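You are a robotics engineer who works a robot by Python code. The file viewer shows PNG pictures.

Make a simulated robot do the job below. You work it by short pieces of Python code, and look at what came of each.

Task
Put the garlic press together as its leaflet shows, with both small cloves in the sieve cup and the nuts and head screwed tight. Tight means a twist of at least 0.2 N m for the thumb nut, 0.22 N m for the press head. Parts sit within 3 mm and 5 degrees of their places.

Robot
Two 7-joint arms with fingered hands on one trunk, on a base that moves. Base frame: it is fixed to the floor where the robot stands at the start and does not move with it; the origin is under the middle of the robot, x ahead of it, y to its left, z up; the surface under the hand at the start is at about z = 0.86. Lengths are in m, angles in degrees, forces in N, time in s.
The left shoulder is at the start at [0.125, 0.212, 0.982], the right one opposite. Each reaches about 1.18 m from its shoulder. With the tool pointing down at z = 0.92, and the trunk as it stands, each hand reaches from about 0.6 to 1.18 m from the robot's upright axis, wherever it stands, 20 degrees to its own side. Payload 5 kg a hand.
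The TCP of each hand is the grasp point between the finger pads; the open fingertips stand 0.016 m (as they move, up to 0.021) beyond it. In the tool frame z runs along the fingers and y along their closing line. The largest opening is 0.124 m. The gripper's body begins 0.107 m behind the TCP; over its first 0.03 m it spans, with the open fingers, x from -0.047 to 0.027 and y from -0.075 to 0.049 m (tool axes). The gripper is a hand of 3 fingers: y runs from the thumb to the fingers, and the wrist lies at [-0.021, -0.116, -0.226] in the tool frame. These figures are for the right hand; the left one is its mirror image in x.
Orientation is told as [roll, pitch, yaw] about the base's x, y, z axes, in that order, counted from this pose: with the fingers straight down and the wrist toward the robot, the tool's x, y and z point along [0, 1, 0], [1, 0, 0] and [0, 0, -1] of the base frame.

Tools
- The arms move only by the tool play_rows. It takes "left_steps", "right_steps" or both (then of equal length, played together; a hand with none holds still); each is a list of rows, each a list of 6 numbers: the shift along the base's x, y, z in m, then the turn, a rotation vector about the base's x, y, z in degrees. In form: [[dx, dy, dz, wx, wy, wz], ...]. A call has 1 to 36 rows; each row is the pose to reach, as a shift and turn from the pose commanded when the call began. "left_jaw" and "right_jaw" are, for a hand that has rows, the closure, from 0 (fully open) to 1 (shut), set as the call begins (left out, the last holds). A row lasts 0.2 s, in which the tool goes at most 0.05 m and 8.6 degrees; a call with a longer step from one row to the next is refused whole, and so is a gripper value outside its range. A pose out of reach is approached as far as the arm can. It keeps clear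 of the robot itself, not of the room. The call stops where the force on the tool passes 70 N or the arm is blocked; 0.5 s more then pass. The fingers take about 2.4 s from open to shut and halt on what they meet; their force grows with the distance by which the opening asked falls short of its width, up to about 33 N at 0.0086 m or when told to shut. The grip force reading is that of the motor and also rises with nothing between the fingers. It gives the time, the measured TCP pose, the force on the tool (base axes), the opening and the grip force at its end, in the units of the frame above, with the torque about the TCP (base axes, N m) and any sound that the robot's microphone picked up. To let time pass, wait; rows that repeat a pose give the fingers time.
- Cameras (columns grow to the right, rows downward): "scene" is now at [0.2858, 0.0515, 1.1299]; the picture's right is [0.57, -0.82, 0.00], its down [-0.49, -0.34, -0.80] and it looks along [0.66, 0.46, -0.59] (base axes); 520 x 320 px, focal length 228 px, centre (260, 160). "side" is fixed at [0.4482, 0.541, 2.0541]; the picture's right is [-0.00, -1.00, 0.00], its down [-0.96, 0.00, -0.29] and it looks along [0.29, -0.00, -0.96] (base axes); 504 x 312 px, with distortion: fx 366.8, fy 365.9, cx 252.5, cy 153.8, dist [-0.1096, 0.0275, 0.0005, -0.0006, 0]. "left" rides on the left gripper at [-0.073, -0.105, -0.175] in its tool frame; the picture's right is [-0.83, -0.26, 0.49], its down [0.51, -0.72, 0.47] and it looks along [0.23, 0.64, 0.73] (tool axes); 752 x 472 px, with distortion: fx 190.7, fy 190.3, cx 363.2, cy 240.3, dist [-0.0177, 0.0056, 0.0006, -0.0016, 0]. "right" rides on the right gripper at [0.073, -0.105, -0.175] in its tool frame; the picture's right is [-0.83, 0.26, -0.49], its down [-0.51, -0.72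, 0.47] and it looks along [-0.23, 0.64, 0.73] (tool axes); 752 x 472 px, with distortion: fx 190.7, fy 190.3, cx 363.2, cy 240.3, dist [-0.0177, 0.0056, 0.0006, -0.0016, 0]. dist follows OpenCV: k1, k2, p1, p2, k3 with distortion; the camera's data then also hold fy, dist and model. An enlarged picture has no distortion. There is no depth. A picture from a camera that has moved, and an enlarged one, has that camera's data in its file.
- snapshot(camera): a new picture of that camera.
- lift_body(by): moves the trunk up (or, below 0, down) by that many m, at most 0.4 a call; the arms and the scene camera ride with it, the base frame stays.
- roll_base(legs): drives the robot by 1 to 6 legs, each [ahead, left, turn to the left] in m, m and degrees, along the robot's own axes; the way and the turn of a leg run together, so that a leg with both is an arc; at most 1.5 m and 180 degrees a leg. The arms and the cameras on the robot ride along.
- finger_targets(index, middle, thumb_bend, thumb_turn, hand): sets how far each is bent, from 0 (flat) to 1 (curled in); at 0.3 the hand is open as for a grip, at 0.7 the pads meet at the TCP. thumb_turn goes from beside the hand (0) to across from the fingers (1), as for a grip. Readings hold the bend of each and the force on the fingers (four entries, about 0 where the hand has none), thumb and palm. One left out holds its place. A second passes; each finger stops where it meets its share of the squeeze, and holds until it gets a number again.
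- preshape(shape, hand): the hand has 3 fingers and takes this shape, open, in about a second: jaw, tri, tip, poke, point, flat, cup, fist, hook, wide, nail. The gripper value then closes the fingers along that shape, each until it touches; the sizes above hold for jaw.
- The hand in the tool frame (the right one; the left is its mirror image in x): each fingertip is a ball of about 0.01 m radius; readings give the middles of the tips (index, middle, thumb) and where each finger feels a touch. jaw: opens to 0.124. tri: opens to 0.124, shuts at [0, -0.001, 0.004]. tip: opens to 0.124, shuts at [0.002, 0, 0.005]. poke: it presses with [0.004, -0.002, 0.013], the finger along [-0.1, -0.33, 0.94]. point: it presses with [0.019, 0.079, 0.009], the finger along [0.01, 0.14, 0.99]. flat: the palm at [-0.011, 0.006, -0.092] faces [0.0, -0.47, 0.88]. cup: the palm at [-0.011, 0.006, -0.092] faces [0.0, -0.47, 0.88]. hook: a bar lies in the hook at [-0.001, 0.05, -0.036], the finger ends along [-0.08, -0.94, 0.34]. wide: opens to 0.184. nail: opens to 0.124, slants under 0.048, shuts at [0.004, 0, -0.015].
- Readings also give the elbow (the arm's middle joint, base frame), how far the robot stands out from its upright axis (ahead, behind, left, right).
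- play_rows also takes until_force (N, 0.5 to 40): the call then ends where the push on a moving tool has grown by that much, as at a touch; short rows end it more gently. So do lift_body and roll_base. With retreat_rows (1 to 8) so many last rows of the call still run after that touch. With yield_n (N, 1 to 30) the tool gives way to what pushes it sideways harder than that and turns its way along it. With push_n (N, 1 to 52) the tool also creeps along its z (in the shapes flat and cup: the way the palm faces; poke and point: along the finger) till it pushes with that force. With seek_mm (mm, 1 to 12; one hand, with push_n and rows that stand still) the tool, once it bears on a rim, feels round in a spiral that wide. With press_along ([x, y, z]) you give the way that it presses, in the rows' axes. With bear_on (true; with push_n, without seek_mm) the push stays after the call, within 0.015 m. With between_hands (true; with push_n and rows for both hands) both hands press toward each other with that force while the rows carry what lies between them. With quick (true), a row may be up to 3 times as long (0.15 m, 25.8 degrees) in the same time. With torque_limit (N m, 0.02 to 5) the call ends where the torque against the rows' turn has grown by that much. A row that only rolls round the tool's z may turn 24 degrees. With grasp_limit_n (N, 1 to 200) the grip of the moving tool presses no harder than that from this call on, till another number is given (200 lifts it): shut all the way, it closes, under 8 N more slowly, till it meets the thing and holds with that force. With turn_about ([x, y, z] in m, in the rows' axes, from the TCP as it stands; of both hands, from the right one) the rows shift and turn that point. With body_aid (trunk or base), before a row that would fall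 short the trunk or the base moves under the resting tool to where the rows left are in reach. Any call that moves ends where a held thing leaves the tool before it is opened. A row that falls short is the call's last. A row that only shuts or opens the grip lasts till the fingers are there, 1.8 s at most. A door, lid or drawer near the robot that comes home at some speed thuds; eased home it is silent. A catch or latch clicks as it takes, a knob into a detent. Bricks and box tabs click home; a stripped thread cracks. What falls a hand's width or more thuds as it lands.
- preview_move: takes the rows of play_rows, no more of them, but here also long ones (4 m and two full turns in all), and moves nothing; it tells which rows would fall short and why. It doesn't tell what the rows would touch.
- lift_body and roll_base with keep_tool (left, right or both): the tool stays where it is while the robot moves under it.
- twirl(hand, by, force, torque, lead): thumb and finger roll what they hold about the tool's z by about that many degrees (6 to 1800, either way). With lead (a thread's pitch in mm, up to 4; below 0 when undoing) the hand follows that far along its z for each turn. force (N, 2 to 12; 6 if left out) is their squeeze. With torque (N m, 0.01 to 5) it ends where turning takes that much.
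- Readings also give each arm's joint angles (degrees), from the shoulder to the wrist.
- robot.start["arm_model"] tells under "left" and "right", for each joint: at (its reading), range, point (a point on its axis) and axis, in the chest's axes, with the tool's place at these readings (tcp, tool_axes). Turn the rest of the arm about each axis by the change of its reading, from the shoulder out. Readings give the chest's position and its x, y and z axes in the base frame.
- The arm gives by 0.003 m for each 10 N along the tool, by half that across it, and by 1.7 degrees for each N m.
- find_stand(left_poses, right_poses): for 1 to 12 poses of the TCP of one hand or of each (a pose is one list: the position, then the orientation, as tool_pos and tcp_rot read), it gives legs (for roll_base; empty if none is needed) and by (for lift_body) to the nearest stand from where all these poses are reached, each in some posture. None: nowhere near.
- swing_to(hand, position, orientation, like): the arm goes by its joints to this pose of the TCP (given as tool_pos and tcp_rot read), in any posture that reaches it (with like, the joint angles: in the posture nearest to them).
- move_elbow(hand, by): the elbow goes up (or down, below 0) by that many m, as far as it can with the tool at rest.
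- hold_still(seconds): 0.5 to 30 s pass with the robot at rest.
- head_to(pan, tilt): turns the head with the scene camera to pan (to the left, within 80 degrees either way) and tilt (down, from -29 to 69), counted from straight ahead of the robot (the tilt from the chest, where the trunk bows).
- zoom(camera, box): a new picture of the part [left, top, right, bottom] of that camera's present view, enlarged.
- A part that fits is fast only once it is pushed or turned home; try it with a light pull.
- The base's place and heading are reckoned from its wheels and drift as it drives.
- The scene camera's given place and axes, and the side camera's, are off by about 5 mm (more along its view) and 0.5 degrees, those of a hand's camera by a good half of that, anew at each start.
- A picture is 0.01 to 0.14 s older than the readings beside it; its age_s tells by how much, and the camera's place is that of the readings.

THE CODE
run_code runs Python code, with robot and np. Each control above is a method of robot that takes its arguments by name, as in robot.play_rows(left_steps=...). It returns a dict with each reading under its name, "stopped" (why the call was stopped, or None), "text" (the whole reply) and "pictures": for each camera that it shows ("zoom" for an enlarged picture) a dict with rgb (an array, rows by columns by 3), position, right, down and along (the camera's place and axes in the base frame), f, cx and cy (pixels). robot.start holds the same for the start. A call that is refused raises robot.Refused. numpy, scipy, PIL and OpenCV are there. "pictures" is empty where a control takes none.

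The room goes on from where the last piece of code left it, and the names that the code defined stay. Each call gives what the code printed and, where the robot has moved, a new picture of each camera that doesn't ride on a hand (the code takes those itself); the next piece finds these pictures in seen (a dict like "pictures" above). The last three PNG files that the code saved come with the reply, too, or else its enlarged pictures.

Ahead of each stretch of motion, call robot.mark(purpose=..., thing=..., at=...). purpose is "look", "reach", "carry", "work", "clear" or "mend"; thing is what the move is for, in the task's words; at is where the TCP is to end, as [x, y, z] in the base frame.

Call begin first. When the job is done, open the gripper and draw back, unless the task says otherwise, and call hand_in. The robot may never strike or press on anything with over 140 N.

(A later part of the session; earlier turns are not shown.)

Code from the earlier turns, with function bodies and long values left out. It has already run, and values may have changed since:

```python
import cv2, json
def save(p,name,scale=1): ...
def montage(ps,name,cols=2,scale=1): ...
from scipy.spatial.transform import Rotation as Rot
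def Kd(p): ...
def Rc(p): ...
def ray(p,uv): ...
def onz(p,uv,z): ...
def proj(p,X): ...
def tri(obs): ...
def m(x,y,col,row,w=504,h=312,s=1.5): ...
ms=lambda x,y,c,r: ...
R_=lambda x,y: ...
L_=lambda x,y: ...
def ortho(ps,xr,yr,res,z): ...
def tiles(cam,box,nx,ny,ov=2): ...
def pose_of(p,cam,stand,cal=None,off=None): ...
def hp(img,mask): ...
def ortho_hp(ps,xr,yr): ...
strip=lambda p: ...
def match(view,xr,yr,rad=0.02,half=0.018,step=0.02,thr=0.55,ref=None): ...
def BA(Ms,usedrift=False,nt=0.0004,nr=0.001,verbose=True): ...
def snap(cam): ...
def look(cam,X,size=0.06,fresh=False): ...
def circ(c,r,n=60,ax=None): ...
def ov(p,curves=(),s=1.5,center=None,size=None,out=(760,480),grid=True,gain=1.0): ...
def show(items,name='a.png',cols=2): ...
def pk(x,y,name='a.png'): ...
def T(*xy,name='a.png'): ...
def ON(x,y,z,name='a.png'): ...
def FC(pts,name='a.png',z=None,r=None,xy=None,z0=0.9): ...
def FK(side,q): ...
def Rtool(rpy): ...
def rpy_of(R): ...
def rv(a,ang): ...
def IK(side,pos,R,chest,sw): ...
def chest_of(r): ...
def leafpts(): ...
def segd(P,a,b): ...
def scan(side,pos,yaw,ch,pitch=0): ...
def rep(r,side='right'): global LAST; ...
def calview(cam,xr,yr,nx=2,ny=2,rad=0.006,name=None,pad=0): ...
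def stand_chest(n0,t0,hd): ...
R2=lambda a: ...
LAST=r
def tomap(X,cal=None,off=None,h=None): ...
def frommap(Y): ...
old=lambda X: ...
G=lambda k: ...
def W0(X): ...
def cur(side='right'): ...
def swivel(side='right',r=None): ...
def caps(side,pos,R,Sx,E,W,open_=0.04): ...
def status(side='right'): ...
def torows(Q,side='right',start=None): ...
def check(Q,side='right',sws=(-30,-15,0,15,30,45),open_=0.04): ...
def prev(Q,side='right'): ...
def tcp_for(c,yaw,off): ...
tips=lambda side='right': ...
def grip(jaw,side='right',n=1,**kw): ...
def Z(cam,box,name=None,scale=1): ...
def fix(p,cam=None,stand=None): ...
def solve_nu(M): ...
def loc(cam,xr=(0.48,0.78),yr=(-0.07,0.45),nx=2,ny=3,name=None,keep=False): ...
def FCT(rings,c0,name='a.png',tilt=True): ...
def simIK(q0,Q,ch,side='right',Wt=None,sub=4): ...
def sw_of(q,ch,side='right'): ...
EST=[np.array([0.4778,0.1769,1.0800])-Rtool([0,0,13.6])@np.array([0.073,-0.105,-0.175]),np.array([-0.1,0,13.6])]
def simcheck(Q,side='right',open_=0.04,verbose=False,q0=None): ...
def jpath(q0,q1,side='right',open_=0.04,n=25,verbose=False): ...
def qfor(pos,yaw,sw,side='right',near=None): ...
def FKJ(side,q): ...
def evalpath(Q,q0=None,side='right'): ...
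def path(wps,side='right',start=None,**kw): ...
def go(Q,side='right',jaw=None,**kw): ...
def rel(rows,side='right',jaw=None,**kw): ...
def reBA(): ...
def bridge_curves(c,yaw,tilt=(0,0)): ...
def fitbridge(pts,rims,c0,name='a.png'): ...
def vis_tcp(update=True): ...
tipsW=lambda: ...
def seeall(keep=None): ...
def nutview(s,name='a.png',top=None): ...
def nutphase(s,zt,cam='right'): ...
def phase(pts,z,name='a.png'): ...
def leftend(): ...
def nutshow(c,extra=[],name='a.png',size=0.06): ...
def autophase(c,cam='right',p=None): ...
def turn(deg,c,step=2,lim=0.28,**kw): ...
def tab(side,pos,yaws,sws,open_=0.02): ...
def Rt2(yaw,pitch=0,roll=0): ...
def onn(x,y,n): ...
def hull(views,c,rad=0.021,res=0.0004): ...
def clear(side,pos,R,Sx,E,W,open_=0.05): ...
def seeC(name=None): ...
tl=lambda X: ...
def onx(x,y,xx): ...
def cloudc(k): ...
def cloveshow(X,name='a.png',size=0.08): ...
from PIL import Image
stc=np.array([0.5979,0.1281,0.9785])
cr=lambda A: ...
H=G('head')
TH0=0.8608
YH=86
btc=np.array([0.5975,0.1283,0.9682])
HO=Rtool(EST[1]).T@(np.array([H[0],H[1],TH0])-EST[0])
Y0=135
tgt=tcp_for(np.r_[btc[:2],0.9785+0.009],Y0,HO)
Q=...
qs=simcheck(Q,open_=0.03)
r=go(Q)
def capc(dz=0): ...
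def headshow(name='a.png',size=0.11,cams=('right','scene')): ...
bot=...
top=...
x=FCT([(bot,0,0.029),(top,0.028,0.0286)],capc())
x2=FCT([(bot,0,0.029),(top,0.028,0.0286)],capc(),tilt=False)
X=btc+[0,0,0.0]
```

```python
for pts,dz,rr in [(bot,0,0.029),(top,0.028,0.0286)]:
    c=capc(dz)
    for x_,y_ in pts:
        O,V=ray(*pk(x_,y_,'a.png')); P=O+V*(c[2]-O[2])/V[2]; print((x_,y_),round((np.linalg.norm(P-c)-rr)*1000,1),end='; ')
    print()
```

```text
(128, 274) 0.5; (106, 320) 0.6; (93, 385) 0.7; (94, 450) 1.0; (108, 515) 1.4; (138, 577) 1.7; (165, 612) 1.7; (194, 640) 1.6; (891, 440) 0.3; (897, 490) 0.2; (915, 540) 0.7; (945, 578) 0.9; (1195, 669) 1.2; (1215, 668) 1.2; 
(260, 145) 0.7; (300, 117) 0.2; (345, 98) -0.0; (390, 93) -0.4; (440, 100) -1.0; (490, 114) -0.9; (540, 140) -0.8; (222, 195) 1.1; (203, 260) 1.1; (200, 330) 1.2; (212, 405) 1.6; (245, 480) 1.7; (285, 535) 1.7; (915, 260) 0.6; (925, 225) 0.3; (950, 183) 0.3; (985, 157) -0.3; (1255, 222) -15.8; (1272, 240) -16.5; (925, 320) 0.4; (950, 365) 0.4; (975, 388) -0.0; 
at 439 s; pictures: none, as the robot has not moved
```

```python
top=[p for p in top if p not in [(1255,222),(1272,240)]]
x=FCT([(bot,0,None),(top,0.028,None)],capc())
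x=FCT([(bot,0,0.0294),(top,0.028,0.029)],capc())
x2=FCT([(bot,0,0.0294),(top,0.028,0.029)],capc(),tilt=False)
print('in tool',Rtool(EST[1]).T@(x[:3]-EST[0]),Rtool(EST[1]).T@(x2[:3]-EST[0]))
# barrel foot on the bridge plate, picks on b.png
foot=[(140,280),(112,345),(105,410),(115,480),(145,545),(195,595),(250,619),(300,624),(937,500),(950,555),(990,608),(1050,643),(1120,662),(1190,663),(1260,642),(1320,600),(1352,545)]
print(FC(foot,'b.png',z=0.9402), FC(foot,'b.png'), FC(foot[:8],'b.png',z=0.9402,r=0.0262), FC(foot[8:],'b.png',z=0.9402,r=0.0262))
```

```text
centre [0.5969 0.1287 0.9857] lean x,y deg [-0.37 -0.5 ] radii [0.0294 0.029 ] rms 0.22
centre [0.5969 0.1287 0.9857] lean x,y deg [-0.37 -0.5 ] radii [0.02 0.02] rms 0.22
centre [0.5968 0.1285 0.9857] lean x,y deg [-0. -0.] radii [0.02 0.02] rms 0.25
in tool [-0.0006  0.0009  0.025 ] [-0.0004  0.0008  0.025 ]
(array([0.5979, 0.1282, 0.9402, 0.0265]), 0.42) (array([0.598 , 0.1281, 0.9394, 0.0262]), 0.38) (array([0.5978, 0.1277, 0.9402, 0.0262]), 0.36) (array([0.5977, 0.1287, 0.9402, 0.0262]), 0.36)
at 439 s; pictures: none, as the robot has not moved
```

```python
HO=np.array([-0.0006,0.0009,0.025]); BC=np.array([0.5977,0.1282])
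d=BC-capc()[:2]; print(d,capc())
rows=[[d[0]*min(1,k/2),d[1]*min(1,k/2),z] for k,z in enumerate([-0.002,-0.005,-0.007,-0.009,-0.012,-0.015,-0.017,-0.019,-0.021,-0.023,-0.025,-0.027,-0.029,-0.031],1)]
r=rel(rows,until_force=4); print(r.get('right_touch'))
seeall(); vis_tcp(); print('cap bottom',capc()); headshow()
```

```text
[ 0.0008 -0.0005] [0.5969 0.1287 0.9857]
stopped stopped in row 11 (right hand): the force on the tool changed by as much as was asked; the commanded pose now lies on the row's line, as far along as the tool got | time 441.5 | tool_pos [0.5996, 0.1265, 0.9923] | tcp_rot [0.0, 0.1, 135.2] | contact_force [0.5, 0.1, 0.8] | moment [-0.01, 0.06, -0.02] | grip_width 0.0491 | grasp_force 20.1 | joint angles [101.4, 101.6, -109.7, 110.0, 118.3, -86.2, -114.1] | elbow [0.3062, -0.1056, 1.3539] | chest position [0.1334, 0.5629, 1.3704]
   >> ["right joints allow a turn about the tool's z of: [100.0, -80.0]", "stopped in row 11 (right hand): the force on the tool changed by as much as was asked; the commanded pose now lies on the row's line, as far along as the tool got"]
   swivel 11 clearance 0.232 leaf_fing tips [[0.0127, 0.0336, 0.0051], [-0.0123, 0.0357, 0.0035], [0.0007, -0.0372, 0.0044]] ff [10.0, 9.1, 0.1, 0.1, 18.5, 0.0]
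   moved mm [  3.2  -0.4 -17.1]
[[0.011, 0.0272, 0.0051], [-0.0098, 0.028, 0.0034], [0.0003, -0.0293, 0.0041]]
None right 30 mean shift mm [1.11 0.92]
   nu [ 1.45  1.48 -0.04] [-0.089  0.063 -0.007] rms 0.06
None scene 160 mean shift mm [0.65 0.03]
   nu [ 0.63 -0.22 -0.11] [ 0.007 -0.003  0.014] rms 0.07
   vision tcp [0.5998 0.1274 0.9923] minus est mm [0.2 0.9 0. ] minus reading [0.2 0.9 0. ] rpy [  0.09   0.07 135.09]
cap bottom [0.5996 0.1284 0.9673]
at 442 s; pictures: scene, side, a.png
```

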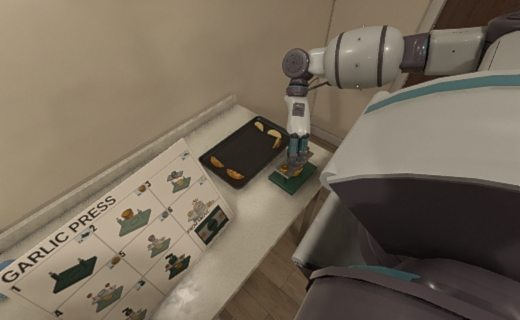

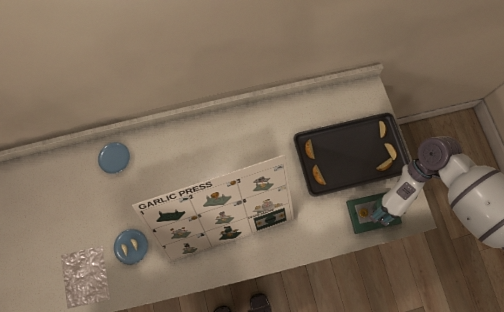

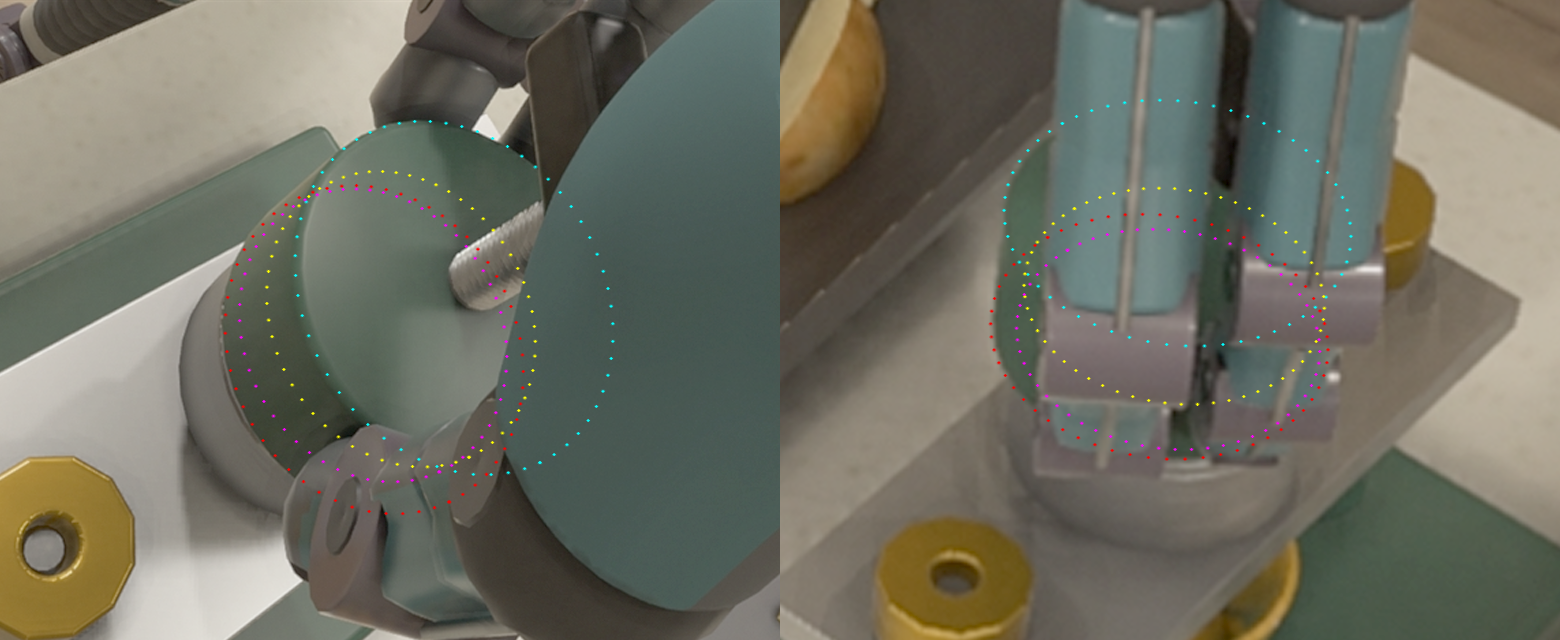

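```python
X=np.r_[BC,0.968]
show([ov(look(c,X,0.085),[],center=X,size=0.085,out=(780,780),gain=1.8) for c in ('right','scene')],'a.png',2)
show([ov(look(c,X,0.12),[],center=X,size=0.12,out=(780,680),gain=1.8) for c in ('side',)],'b.png',1)
```

```text
at 442 s; pictures: a.png, b.png
```

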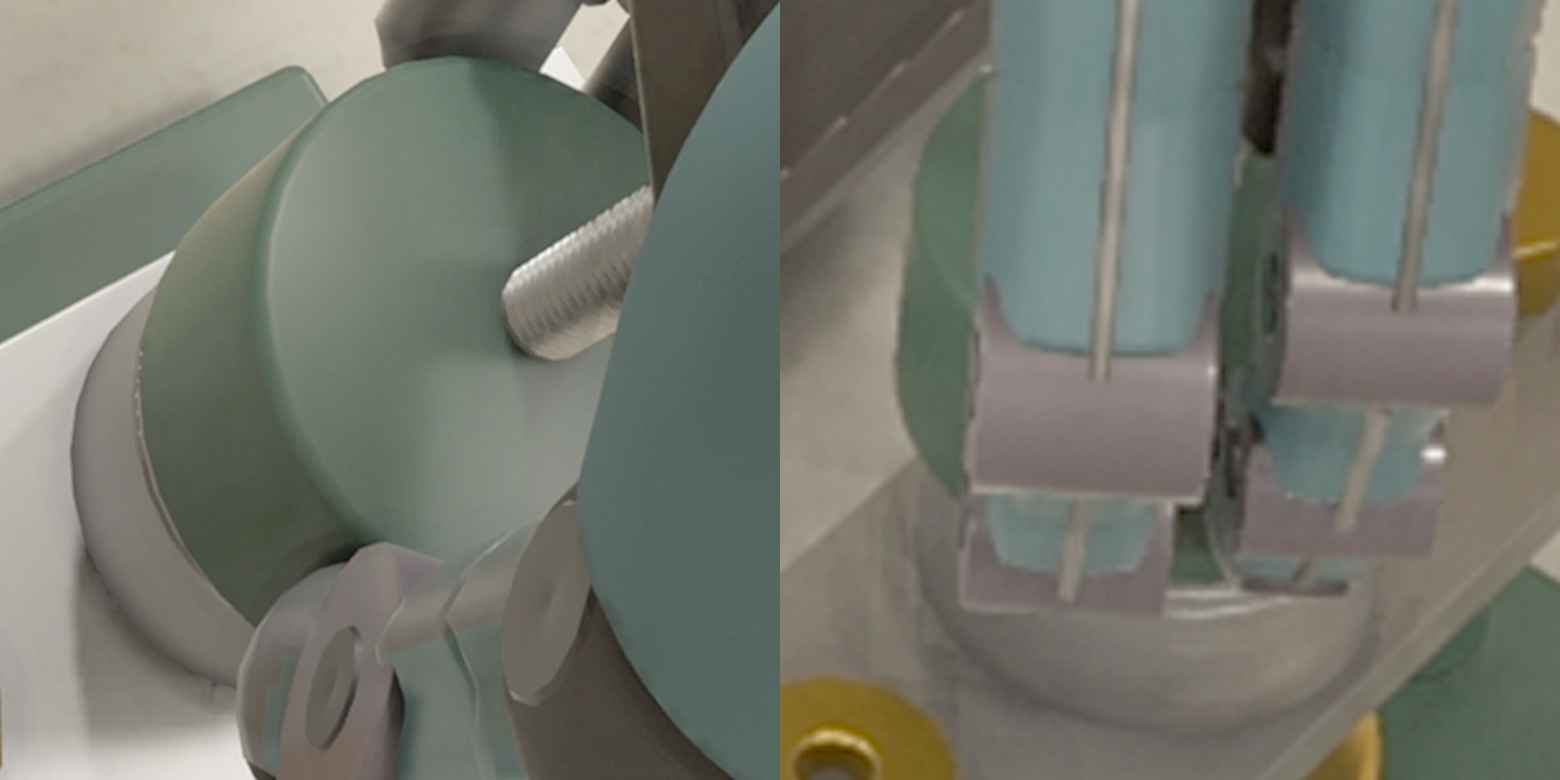

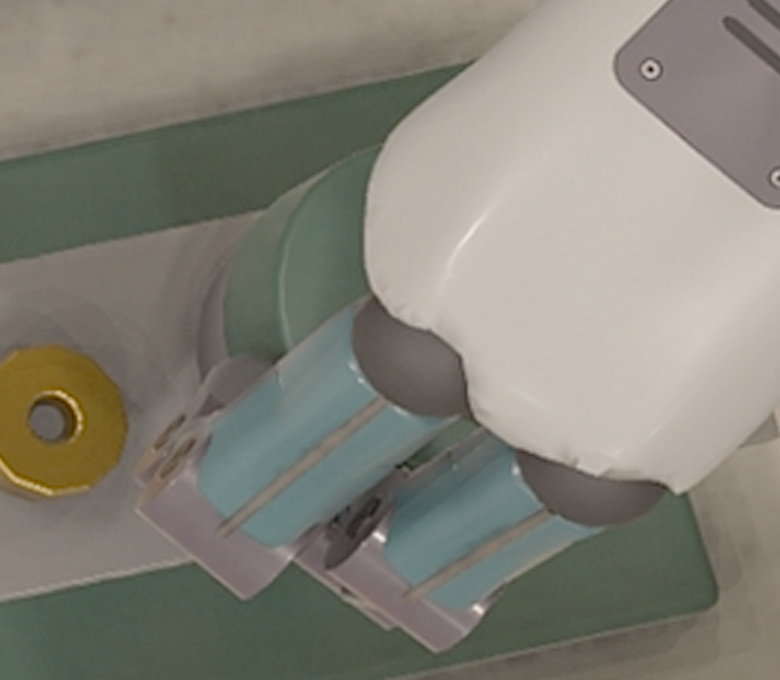

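```python
bot=[(180,242),(157,290),(143,350),(142,420),(157,490),(185,552),(215,592),(250,622),(896,360),(903,415),(925,465),(955,498),(1180,582),(1215,582)]
top=[(325,107),(365,80),(410,61),(455,56),(505,62),(550,77),(600,101),(290,155),(268,220),(263,295),(274,370),(305,448),(350,510),(913,185),(922,145),(948,105),(980,78),(925,245),(948,288),(972,308)]
x=FCT([(bot,0,0.0294),(top,0.028,0.029)],capc())
x2=FCT([(bot,0,0.0294),(top,0.028,0.029)],capc(),tilt=False)
foot=[(150,292),(105,340),(80,400),(71,460),(80,530),(110,600),(160,652),(215,682),(917,540),(930,610),(975,668),(1040,708),(1120,729),(1200,729),(1280,700),(1345,645),(1375,580)]
print(FC(foot,'a.png',z=0.9400), FC(foot,'a.png'), FC(foot[:8],'a.png',z=0.9400,r=0.0262), FC(foot[8:],'a.png',z=0.9400,r=0.0262))
print(FC([(228,290),(240,240),(275,200),(226,340)],'b.png',z=x[2],r=0.0294,xy=None))
```

```text
centre [0.5993 0.1275 0.9678] lean x,y deg [0.46 1.43] radii [0.02 0.02] rms 0.25
centre [0.5995 0.1281 0.9678] lean x,y deg [0. 0.] radii [0.02 0.02] rms 0.37
(array([0.5985, 0.1275, 0.94  , 0.0258]), 0.38) (array([0.5985, 0.1274, 0.9395, 0.0256]), 0.36) (array([0.5985, 0.1278, 0.94  , 0.0262]), 0.2) (array([0.5988, 0.1273, 0.94  , 0.0262]), 0.59)
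(array([0.5997, 0.1276, 0.9678, 0.0294]), 0.26)
at 442 s; pictures: none, as the robot has not moved
```

```python
robot.mark(purpose='work',thing='press head',at=[0.598,0.128,0.986])
c0=EST[0]+Rtool(EST[1])@HO
print(c0)
BC=np.array([0.5983,0.1277])
def screw(deg,step=6,lim=0.3,shift=(0,0),pitch=0.0,ramp=2,**kw):
    n=int(np.ceil(abs(deg)/step)); p=EST[0].copy(); c=p+Rtool(EST[1])@HO; rows=[]
    for k in range(1,n+1):
        a=-deg*k/n; d=rv([0,0,1],np.radians(a))@(p-c)+c-p; s=np.array(shift)*min(1,k/ramp)
        rows.append([d[0]+s[0],d[1]+s[1],pitch*a/360,0,0,a])
    r=rel(rows,torque_limit=lim,**kw)
    F=np.array(r['right_contact_force']); d=(EST[0]+Rtool(EST[1])@HO)-cur()[0]
    print('   torque about the axis',round(r['right_moment'][2]-(d[0]*F[1]-d[1]*F[0]),3),'touch',r.get('right_touch'),'mean force',r.get('right_mean force')); return r
r=screw(45,step=5,lim=0.2,shift=(-0.0009,0.0),push_n=5)
seeall(); vis_tcp(); print('cap bottom',capc()); headshow()
```

```text
[0.5996 0.1284 0.9673]
stopped None | time 443.8 | tool_pos [0.5988, 0.1266, 0.9894] | tcp_rot [0.3, 0.2, 89.7] | contact_force [0.4, -0.9, 2.8] | moment [0.01, -0.01, 0.02] | grip_width 0.049 | grasp_force 19.8 | joint angles [98.2, 112.0, -108.4, 114.7, 120.9, -62.2, -83.6] | elbow [0.2219, -0.1092, 1.358] | chest position [0.1332, 0.5629, 1.3704]
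   >> ["right joints allow a turn about the tool's z of: [50.0, -130.0]"]
   swivel 13 clearance 0.221 leaf_fing tips [[0.0127, 0.0336, 0.0051], [-0.0123, 0.0357, 0.0035], [0.0007, -0.0372, 0.0044]] ff [9.7, 9.3, 0.0, 0.0, 19.1, 0.0]
   moved mm [-0.8  0.1 -2.9]
   torque about the axis 0.021 touch [[0.0106, 0.0274, 0.0048], [-0.0106, 0.0277, 0.0039], [-0.0002, -0.0292, 0.0041]] mean force None
None right 85 mean shift mm [-0.29 -0.28]
   nu [-0.56 -0.01 -0.33] [-0.006 -0.036 -0.032] rms 0.05
None scene 162 mean shift mm [ 0.68 -0.  ]
   nu [ 0.59 -0.36 -0.07] [ 0.016 -0.007  0.015] rms 0.07
   vision tcp [0.5976 0.1269 0.9892] minus est mm [-1.2  0.3 -0.2] minus reading [-1.2  0.3 -0.2] rpy [ 0.3   0.21 89.83]
cap bottom [0.598  0.1277 0.9642]
at 444 s; pictures: scene, side, a.png
```

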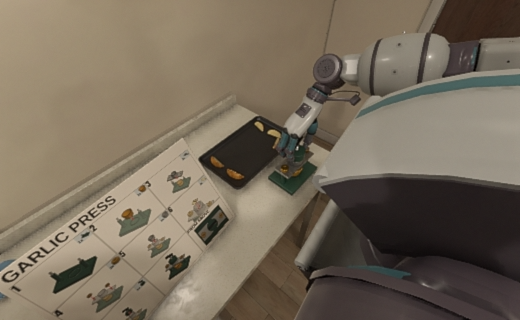

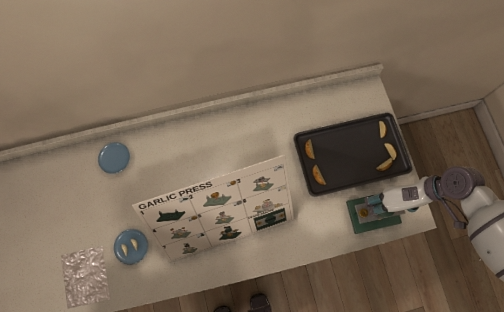

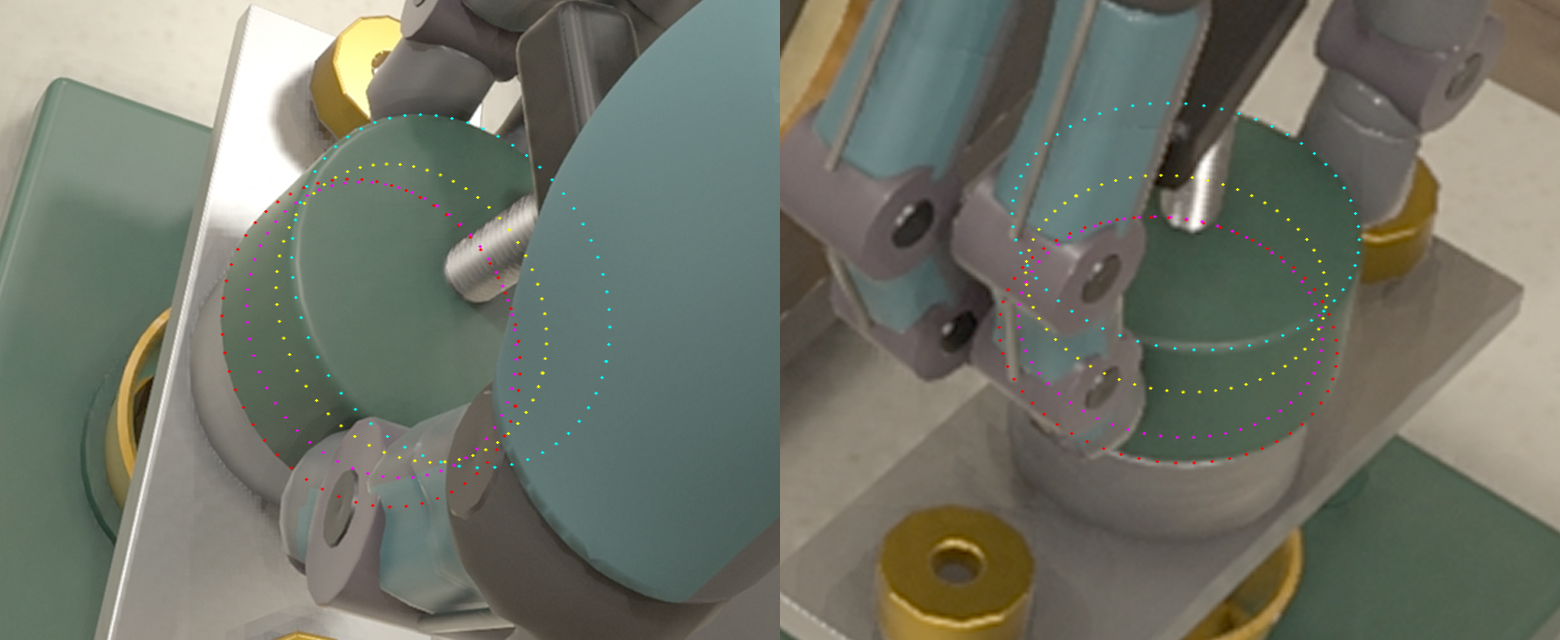

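```python
def srows(deg,step=5):
    n=int(np.ceil(abs(deg)/step)); p=EST[0].copy(); c=p+Rtool(EST[1])@HO; rows=[]
    for k in range(1,n+1):
        a=-deg*k/n; d=rv([0,0,1],np.radians(a))@(p-c)+c-p; rows.append([float(d[0]),float(d[1]),0,0,0,a])
    return rows
print(robot.preview_move(right_steps=srows(130,5))['text'])
q4=simcheck([np.r_[EST[0],0,0,y] for y in np.arange(85,-46,-5.)],open_=0.03,verbose=True)
```

```text
every row is in reach
right fingertips at the last pose, as now bent (base frame): [[0.632, 0.116, 0.982], [0.617, 0.097, 0.983], [0.57, 0.153, 0.983]]
rows 27 sw [13, 13, 13, 14, 14, 15, 16, 17, 18, 20, 21, 21, 20, 18, 15, 13, 11, 10, 8, 7, 5, 4, 4, 3, 2, 2, 2] 
  min clear 0.200 leaf_cam row 27 margins [52. 22. 18.  1. 44. 29. 76.] min|q6| 28.0 max step [ 3.  2.  2.  1.  9.  4. 12.] end [ 118.  118. -129.  143.   29.  -86.   96.]
[[  98.  113. -108.  116.  120.  -59.  -80.]
 [  98.  114. -108.  117.  119.  -56.  -76.]
 [  97.  116. -108.  118.  118.  -53.  -72.]
 [  96.  117. -108.  119.  117.  -50.  -67.]
 [  95.  118. -108.  120.  115.  -47.  -62.]
 [  94.  119. -108.  122.  112.  -43.  -56.]
 [  93.  119. -107.  123.  110.  -40.  -50.]
 [  91.  120. -107.  124.  106.  -37.  -43.]
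 [  90.  121. -106.  126.  102.  -33.  -35.]
 [  88.  121. -105.  127.   96.  -30.  -26.]
 [  86.  121. -105.  128.   89.  -28.  -16.]
 [  86.  122. -105.  130.   80.  -28.   -4.]
 [  88.  123. -107.  131.   72.  -29.    7.]
 [  91.  123. -109.  133.   64.  -31.   17.]
 [  94.  124. -111.  134.   58.  -35.   26.]
 [  98.  125. -113.  135.   52.  -38.   34.]
 [ 101.  125. -115.  136.   48.  -42.   41.]
 [ 103.  125. -116.  137.   44.  -46.   47.]
 [ 105.  125. -118.  139.   40.  -51.   53.]
 [ 107.  125. -120.  139.   37.  -55.   59.]
 [ 109.  125. -121.  140.   35.  -59.   64.]
 [ 111.  124. -123.  141.   33.  -64.   70.]
 [ 113.  123. -124.  142.   31.  -68.   75.]
 [ 114.  122. -125.  142.   30.  -73.   80.]
 [ 116.  121. -127.  142.   29.  -77.   85.]
 [ 117.  120. -128.  143.   29.  -81.   91.]
 [ 118.  118. -129.  143.   29.  -86.   96.]]
at 444 s; pictures: scene, side
```

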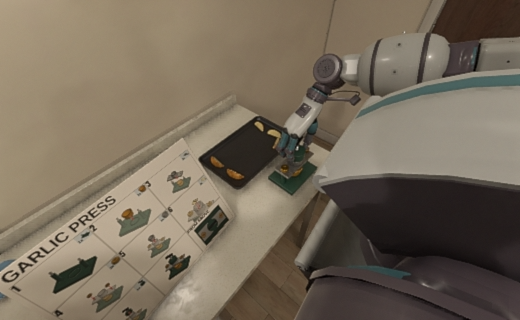

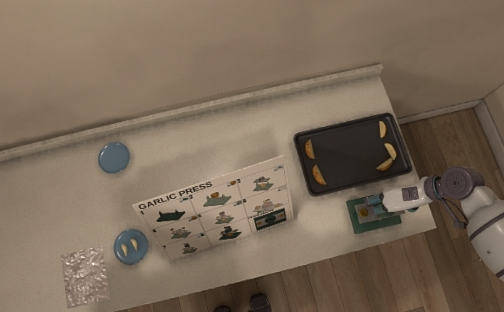

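```python
r=screw(110,step=5,lim=0.2,push_n=4)
seeall(); vis_tcp(); print('cap bottom',capc()); headshow()
```

```text
stopped None | time 448.6 | tool_pos [0.5975, 0.1282, 0.9877] | tcp_rot [0.5, 0.0, -19.9] | contact_force [2.0, 1.9, 2.9] | moment [0.0, -0.11, 0.02] | grip_width 0.0486 | grasp_force 20.7 | joint angles [105.8, 122.7, -119.8, 140.9, 32.1, -61.2, 73.2] | elbow [0.1319, -0.1013, 1.3251] | chest position [0.1339, 0.5622, 1.3699]
   >> ["right joints allow a turn about the tool's z of: [90.0, -50.0]"]
   swivel 8 clearance 0.243 leaf_cam tips [[0.0118, 0.0342, 0.0056], [-0.0124, 0.0344, 0.0049], [0.002, -0.0355, 0.0044]] ff [11.1, 9.1, 0.0, 0.1, 18.7, 0.0]
   moved mm [-1.3  1.6 -1.7]
   torque about the axis 0.017 touch [[0.0101, 0.0282, 0.0049], [-0.0124, 0.028, 0.0061], [0.0004, -0.0279, 0.0044]] mean force None
None right 79 mean shift mm [-0.78  0.49]
   nu [-0.73  0.84 -1.06] [-0.059 -0.049  0.163] rms 0.07
None scene 170 mean shift mm [ 0.58 -0.05]
   nu [ 0.57 -0.34  0.09] [0.018 0.001 0.008] rms 0.07
   vision tcp [0.5974 0.1286 0.9884] minus est mm [-0.1  0.4  0.7] minus reading [-0.1  0.4  0.7] rpy [  0.5    0.07 -19.83]
cap bottom [0.5981 0.1279 0.9634]
at 449 s; pictures: scene, side, a.png
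```

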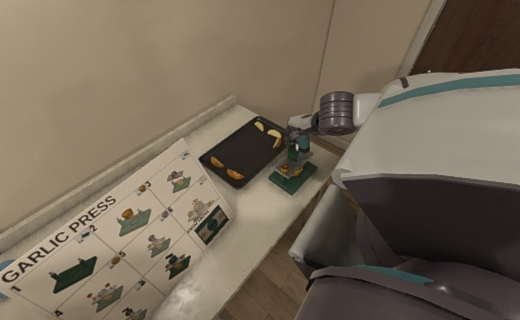

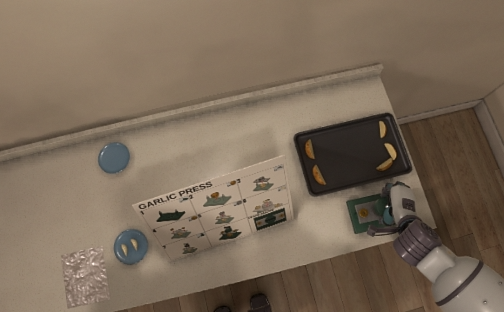

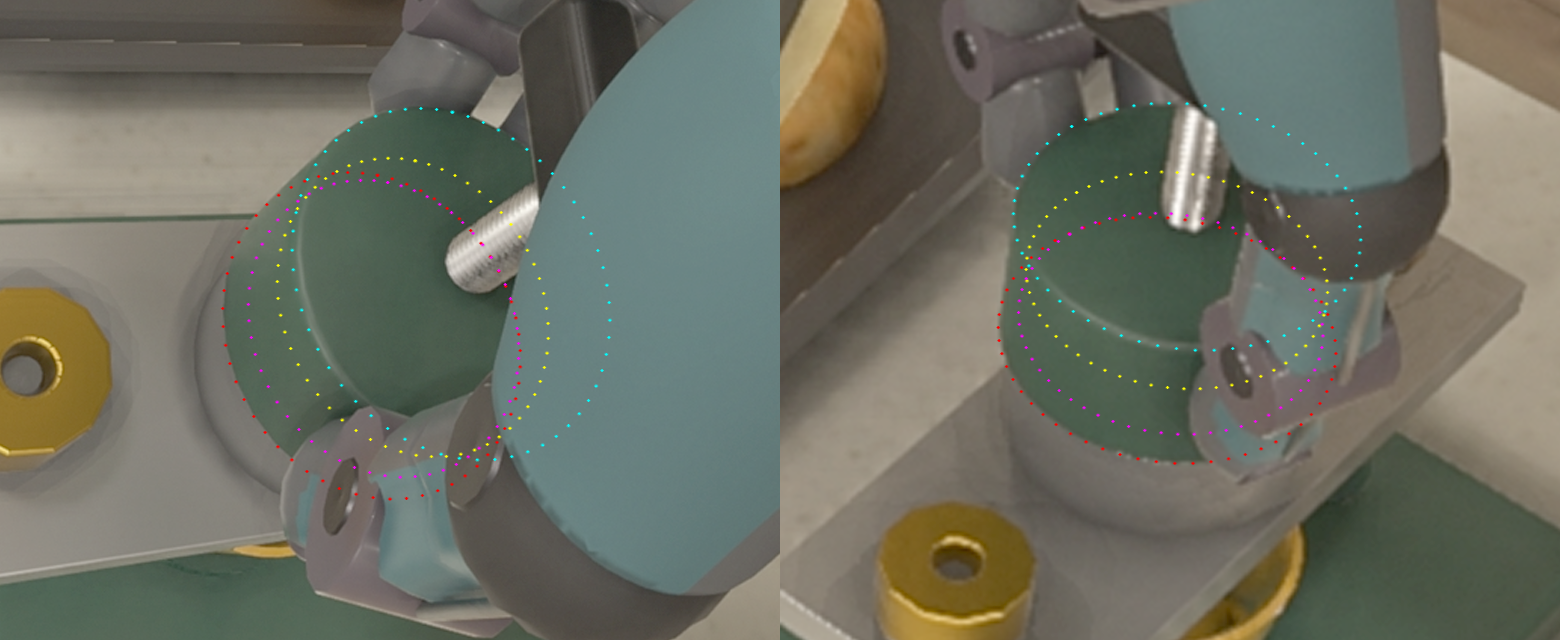

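```python
q4=simcheck([np.r_[EST[0],0,0,y] for y in np.arange(-10,161,10.)],open_=0.036,verbose=True)
```

```text
rows 18 sw [10, 13, 17, 22, 27, 27, 23, 21, 19, 18, 17, 16, 16, 15, 15, 15, 14, 14] 
  min clear 0.208 leaf_fing row 11 margins [68. 23. 30.  4. 40. 21. 42.] min|q6| 21.0 max step [ 9.  2.  6.  3. 21.  9. 27.] end [  90.   96. -100.  111.  113.  -94. -130.]
[[ 102.  124. -117.  140.   36.  -53.   63.]
 [  98.  124. -114.  138.   42.  -44.   51.]
 [  92.  123. -110.  135.   50.  -36.   38.]
 [  84.  122. -105.  133.   61.  -28.   22.]
 [  75.  121.  -99.  130.   80.  -21.   -1.]
 [  75.  120.  -99.  127.  100.  -24.  -28.]
 [  81.  119. -101.  125.  111.  -31.  -46.]
 [  85.  117. -102.  122.  117.  -39.  -59.]
 [  87.  116. -103.  119.  121.  -46.  -69.]
 [  89.  113. -103.  117.  123.  -52.  -78.]
 [  89.  111. -103.  115.  124.  -59.  -86.]
 [  90.  109. -102.  113.  124.  -65.  -93.]
 [  90.  106. -102.  112.  124.  -71. -100.]
 [  90.  104. -101.  111.  123.  -76. -106.]
 [  90.  102. -101.  110.  121.  -81. -112.]
 [  90.  100. -100.  110.  119.  -86. -118.]
 [  90.   98. -100.  111.  116.  -90. -124.]
 [  90.   96. -100.  111.  113.  -94. -130.]]
at 449 s; pictures: none, as the robot has not moved
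```

```python
AX=np.array([0.5981,0.1279])
def rewind(y1,jaw=0.42,zt=None,step=13):
    y0=EST[1][2]; tot=y1-y0
    prof=[0.0]; st=[3,7,11]; mid=tot-2*sum(st)-2; n=int(np.ceil(mid/step)); inc=st+[mid/n]*n+[11,7,3,2]
    ang=np.cumsum(inc)
    tgt=np.r_[AX,0]-Rtool([0,0,y1])@np.array([0.0,0.0007,0]); tgt[2]=EST[0][2] if zt is None else zt
    d=tgt-EST[0]
    # level the hand in the last rows too
    Rcur=Rtool(EST[1]); rows=[[0]*6]
    for k,a in enumerate(ang):
        f=max(0,(k-(len(ang)-4))/3)
        Ra=rv([0,0,1],np.radians(a)); 
        Rl=Rot.from_matrix(Rtool([0,0,y0+a])@(Ra@Rcur).T).as_rotvec()*f
        Rr=Rot.from_rotvec(Rl).as_matrix()@Ra
        w=Rot.from_matrix(Rr).as_rotvec(degrees=True)
        if w[2]<0: w=w*(1-360/np.linalg.norm(w))
        rows.append(list(d*f)+list(w))
    return [[float(x) for x in r_] for r_ in rows]
rows=rewind(155)
print(np.array(rows).round(4))
try:
    print(robot.preview_move(right_steps=rows)['text'])
except Exception as e: print(e)
```

```text
[[  0.       0.       0.       0.       0.       0.    ]
 [  0.      -0.       0.       0.       0.       3.    ]
 [  0.      -0.       0.       0.       0.      10.    ]
 [  0.      -0.       0.       0.       0.      21.    ]
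 [  0.      -0.       0.       0.       0.      32.8937]
 [  0.      -0.       0.       0.       0.      44.7873]
 [  0.      -0.       0.       0.       0.      56.681 ]
 [  0.      -0.       0.       0.       0.      68.5746]
 [  0.      -0.       0.       0.       0.      80.4683]
 [  0.      -0.       0.       0.       0.      92.362 ]
 [  0.      -0.       0.       0.       0.     104.2556]
 [  0.      -0.       0.       0.       0.     116.1493]
 [  0.      -0.       0.       0.       0.     128.043 ]
 [  0.      -0.       0.       0.       0.     139.9366]
 [  0.      -0.       0.       0.       0.     151.8303]
 [  0.      -0.       0.       0.       0.     162.8303]
 [  0.0004  -0.0003   0.      -0.0746  -0.2383 169.8302]
 [  0.0009  -0.0006   0.      -0.1388  -0.4879 172.8298]
 [  0.0013  -0.001    0.      -0.1975  -0.7432 174.8289]]
every row is in reach
right fingertips at the last pose, as now bent (base frame): [[0.563, 0.131, 0.981], [0.572, 0.154, 0.981], [0.63, 0.11, 0.982]]
at 449 s; pictures: scene, side
```

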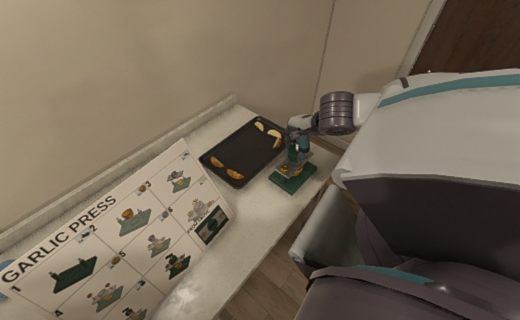

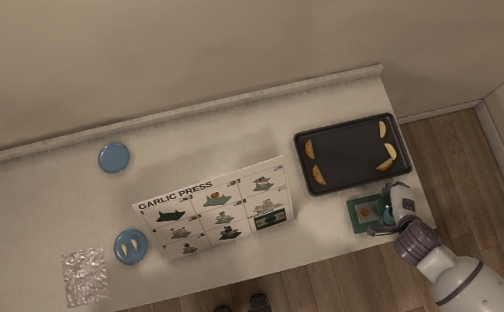

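```python
robot.mark(purpose='work',thing='press head',at=[0.598,0.128,0.986])
r=rel(rows,jaw=0.38)
seeall(); vis_tcp(); print('axis in tool',Rtool(EST[1]).T@(np.r_[AX,0.9634]-EST[0])); headshow()
```

```text
stopped None | time 454.9 | tool_pos [0.5988, 0.128, 0.9865] | tcp_rot [-0.7, -0.1, 155.0] | contact_force [-0.5, -0.4, 0.3] | moment [0.04, 0.02, 0.02] | grip_width 0.0757 | grasp_force 0.1 | joint angles [87.6, 97.4, -98.1, 110.5, 114.9, -91.5, -128.2] | elbow [0.3421, -0.0932, 1.3688] | chest position [0.1356, 0.5643, 1.3696]
   >> ["right joints allow a turn about the tool's z of: [120.0, -60.0]"]
   swivel 14 clearance 0.236 leaf_fing tips [[0.0136, 0.0471, 0.0049], [-0.0125, 0.0476, 0.0046], [-0.0003, -0.0485, 0.0032]] ff [0.0, 0.1, 0.0, 0.0, 0.0, 0.1]
   moved mm [ 1.3 -0.2 -1.2]
None right 29 mean shift mm [-0.8   0.96]
   nu [-0.14  1.45 -0.32] [-0.058  0.12   0.033] rms 0.08
None scene 159 mean shift mm [0.69 0.  ]
   nu [ 0.49 -0.37 -0.02] [ 0.02  -0.011  0.014] rms 0.07
   vision tcp [0.5999 0.1278 0.9866] minus est mm [ 1.2  0.2 -1.8] minus reading [ 1.1 -0.2  0.1] rpy [ -0.61  -0.25 155.  ]
axis in tool [0.0009 0.0016 0.0232]
at 455 s; pictures: scene, side, a.png
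```

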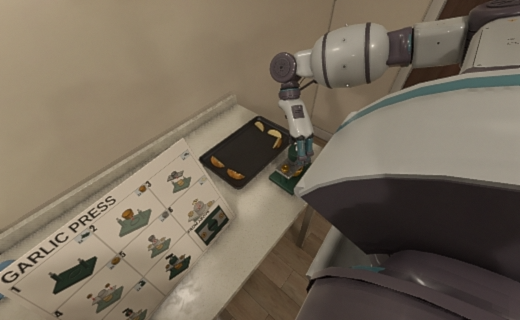

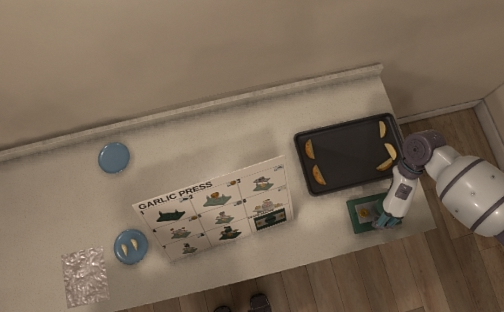

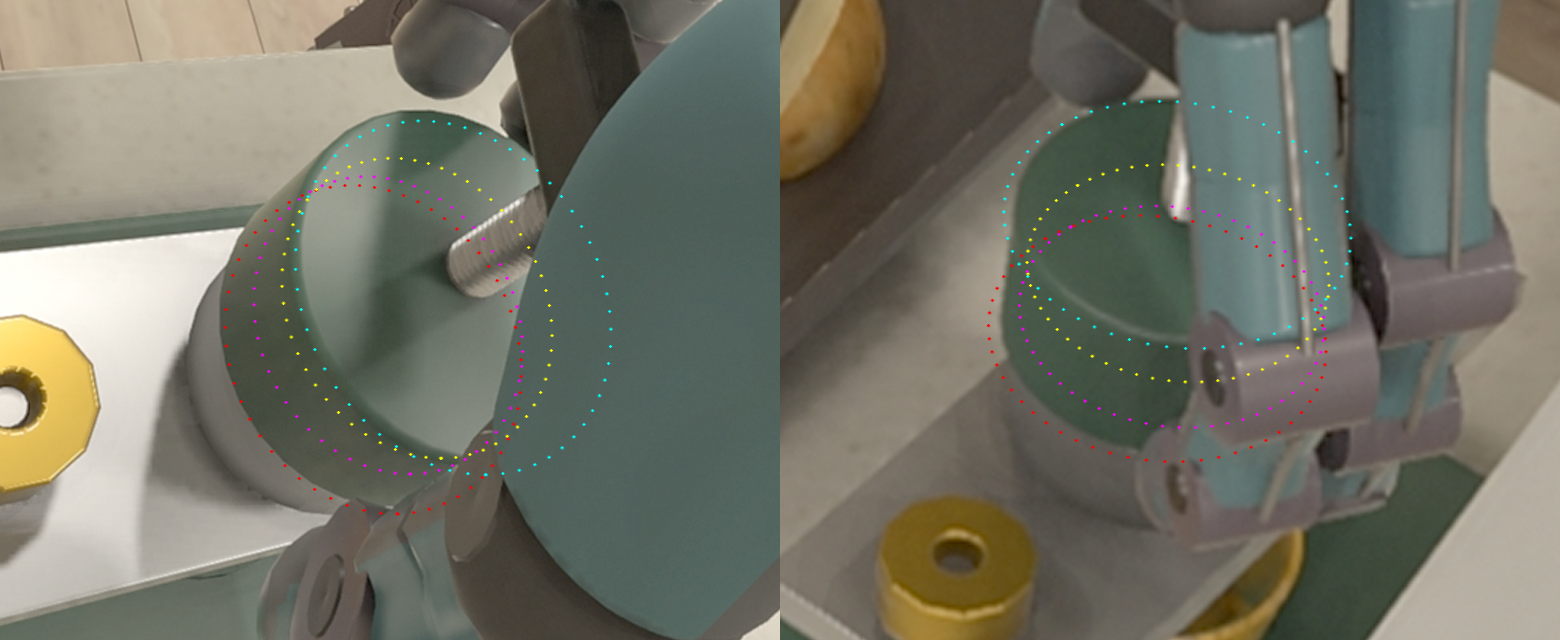

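```python
def regrip(lim=22,zb=None):
    R=Rtool(EST[1]); o=R.T@(np.r_[AX,EST[0][2]]-EST[0]); d=R@np.array([o[0],o[1]-0.0007,0]); d[2]=0 if zb is None else zb+0.024-EST[0][2]
    r=rel([d,d,d,d,d],jaw=1.0,grasp_limit_n=lim)
    if r['right_grasp_force']<lim-3: r=grip(1.0,n=1)
    print(r.get('right_touch')); return r
r=regrip(22,0.9634)
HO=Rtool(EST[1]).T@(np.r_[AX,0.9634]-EST[0]); print(HO)
r=screw(175,step=5,lim=0.13,push_n=3)
seeall(); vis_tcp(); print('cap bottom',capc()); headshow()
```

```text
stopped None | time 456.3 | tool_pos [0.5967, 0.1285, 0.9862] | tcp_rot [-0.5, -0.1, 154.9] | contact_force [-0.4, -0.7, -0.1] | moment [-0.02, 0.0, 0.02] | grip_width 0.0526 | grasp_force 20.0 | joint angles [87.6, 97.5, -98.1, 110.7, 114.8, -91.5, -127.9] | elbow [0.3416, -0.0919, 1.3664] | chest position [0.1339, 0.5645, 1.3698]
   >> ["right joints allow a turn about the tool's z of: [120.0, -60.0]"]
   swivel 14 clearance 0.239 leaf_fing tips [[0.0125, 0.0344, 0.0047], [-0.0115, 0.0349, 0.0047], [0.0, -0.0404, 0.0033]] ff [1.1, 1.2, 0.0, 0.1, 1.4, 0.1]
   moved mm [-2.1  0.5 -0.3]
[[0.0102, 0.0263, 0.005], [-0.0088, 0.0267, 0.0041], [0.0, -0.0304, 0.0024]]
[0.0003 0.0006 0.024 ]
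stopped None | time 463.7 | tool_pos [0.5981, 0.1276, 0.9831] | tcp_rot [-0.1, 0.0, -20.2] | contact_force [3.9, 0.2, 2.6] | moment [-0.05, -0.13, 0.02] | grip_width 0.0469 | grasp_force 22.3 | joint angles [95.9, 119.8, -114.4, 141.0, 29.7, -58.6, 80.0] | elbow [0.1576, -0.1093, 1.368] | chest position [0.1351, 0.563, 1.3699]
   >> ["right joints allow a turn about the tool's z of: [90.0, -50.0]"]
   swivel 15 clearance 0.239 leaf_cam tips [[0.0128, 0.0338, 0.0058], [-0.012, 0.0338, 0.0051], [-0.0003, -0.0353, 0.0031]] ff [12.4, 12.1, 0.0, 0.0, 20.7, 0.0]
   moved mm [ 1.4 -0.9 -3.1]
   torque about the axis 0.02 touch [[0.0107, 0.0268, 0.0044], [-0.0093, 0.0278, 0.0055], [-0.0005, -0.0289, 0.0032]] mean force None
None right 76 mean shift mm [-0.71  1.43]
   nu [-0.87  0.89  0.96] [ 0.06  -0.008  0.084] rms 0.07
None scene 165 mean shift mm [ 0.72 -0.  ]
   nu [ 0.57 -0.31 -0.01] [ 0.014 -0.008  0.015] rms 0.07
   vision tcp [0.5978 0.1277 0.9848] minus est mm [-0.3  0.1  1.7] minus reading [-0.3  0.1  1.7] rpy [ -0.07  -0.09 -20.08]
cap bottom [0.5984 0.1277 0.9608]
at 464 s; pictures: scene, side, a.png
```

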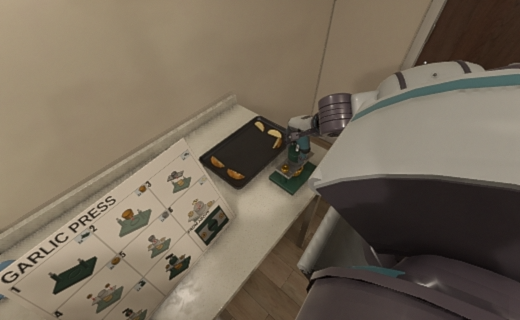

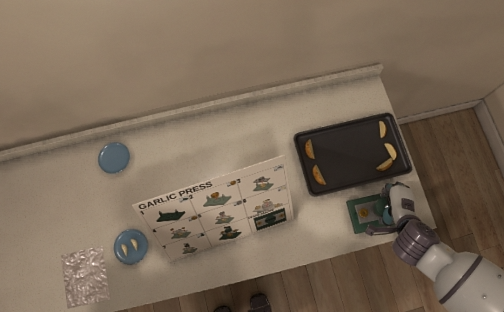

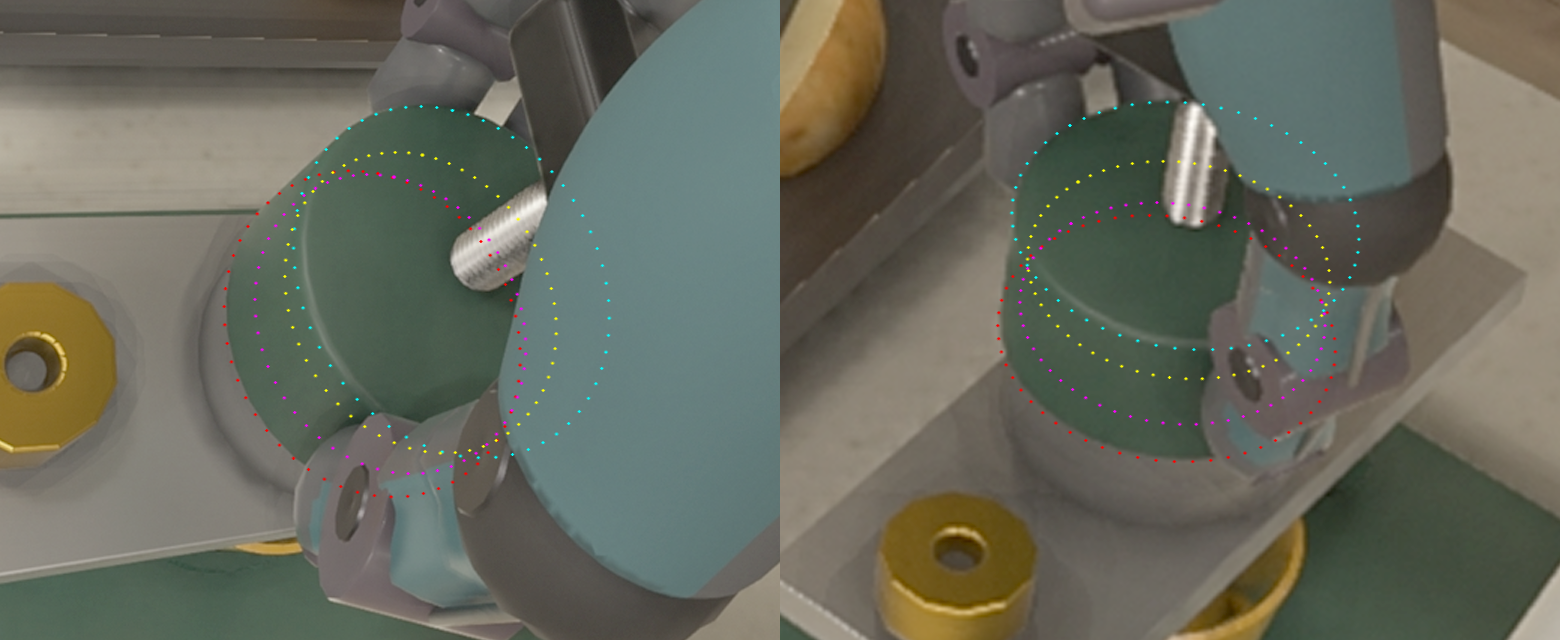

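```python
q4=simcheck([np.r_[EST[0],0,0,y] for y in np.arange(-10,161,10.)],open_=0.036)
for sw in (8,0,-5):
    q0=qfor(EST[0],EST[1],sw); print(sw,q0.round(0),IK('right',EST[0],Rtool(EST[1]),chest_of(LAST),sw)[1])
    simcheck([np.r_[EST[0],0,0,y] for y in np.arange(-10,161,10.)],open_=0.036,q0=q0)
```

```text
rows 18 sw [17, 20, 24, 30, 41, 65, 72, 77, 80, 82, 83, 84, 85, 86, 87, 88, 89, 90] 
  min clear 0.208 leaf_fing row 11 margins [ 34.   2.  35.   5.  91.  62. 103.] min|q6| 9.0 max step [39.  5. 22.  3. 18. 23. 21.] end [-32. 145. -32. 111.  -6.  53.  -2.]
8 [ 107.  123. -121.  141.   31.  -62.   73.] [ 0.133  -0.1018  1.3226]
rows 18 sw [10, 13, 17, 22, 28, 27, 24, 21, 19, 18, 17, 17, 16, 16, 15, 15, 14, 14] 
  min clear 0.208 leaf_fing row 11 margins [67. 23. 29.  5. 40. 21. 42.] min|q6| 21.0 max step [ 9.  2.  6.  3. 21.  9. 28.] end [  90.   96. -100.  111.  113.  -94. -130.]
0 [ 117.  127. -126.  141.   32.  -66.   66.] [ 0.1118 -0.0893  1.2695]
rows 18 sw [2, 5, 9, 14, 17, 17, 15, 13, 12, 12, 11, 11, 12, 12, 12, 12, 12, 12] 
  min clear 0.208 leaf_fing row 11 margins [56. 20. 24.  5. 43. 20. 42.] min|q6| 31.0 max step [ 6.  3.  4.  3. 15.  8. 21.] end [ 101.   97. -111.  111.  112.  -95. -130.]
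-5 [ 123.  129. -129.  141.   33.  -69.   62.] [ 0.1013 -0.0784  1.2362]
rows 18 sw [-2, 1, 4, 8, 11, 11, 10, 9, 8, 8, 8, 8, 9, 9, 10, 10, 11, 11] 
  min clear 0.208 leaf_fing row 11 margins [51. 17. 22.  5. 45. 19. 43.] min|q6| 36.0 max step [ 5.  3.  3.  3. 13.  8. 18.] end [ 108.   97. -116.  111.  111.  -96. -129.]
at 464 s; pictures: none, as the robot has not moved
```

```python
pa=Z('scene',[120,240,207,293]); pb=Z('scene',[165,195,252,248]); pc=Z('side',[195,205,279,257])
ims=[cv2.resize(np.asarray(p['rgb']).astype('uint8'),(780,480),interpolation=cv2.INTER_CUBIC) for p in (pa,pb,pc)]
ims=[(255*(i/255.)**(1/1.5)).astype('uint8') for i in ims]
Image.fromarray(np.vstack([np.hstack(ims[:2]),np.hstack([ims[2],ims[2]*0])])).save('b.png')
```

```text
at 464 s; pictures: b.png
```

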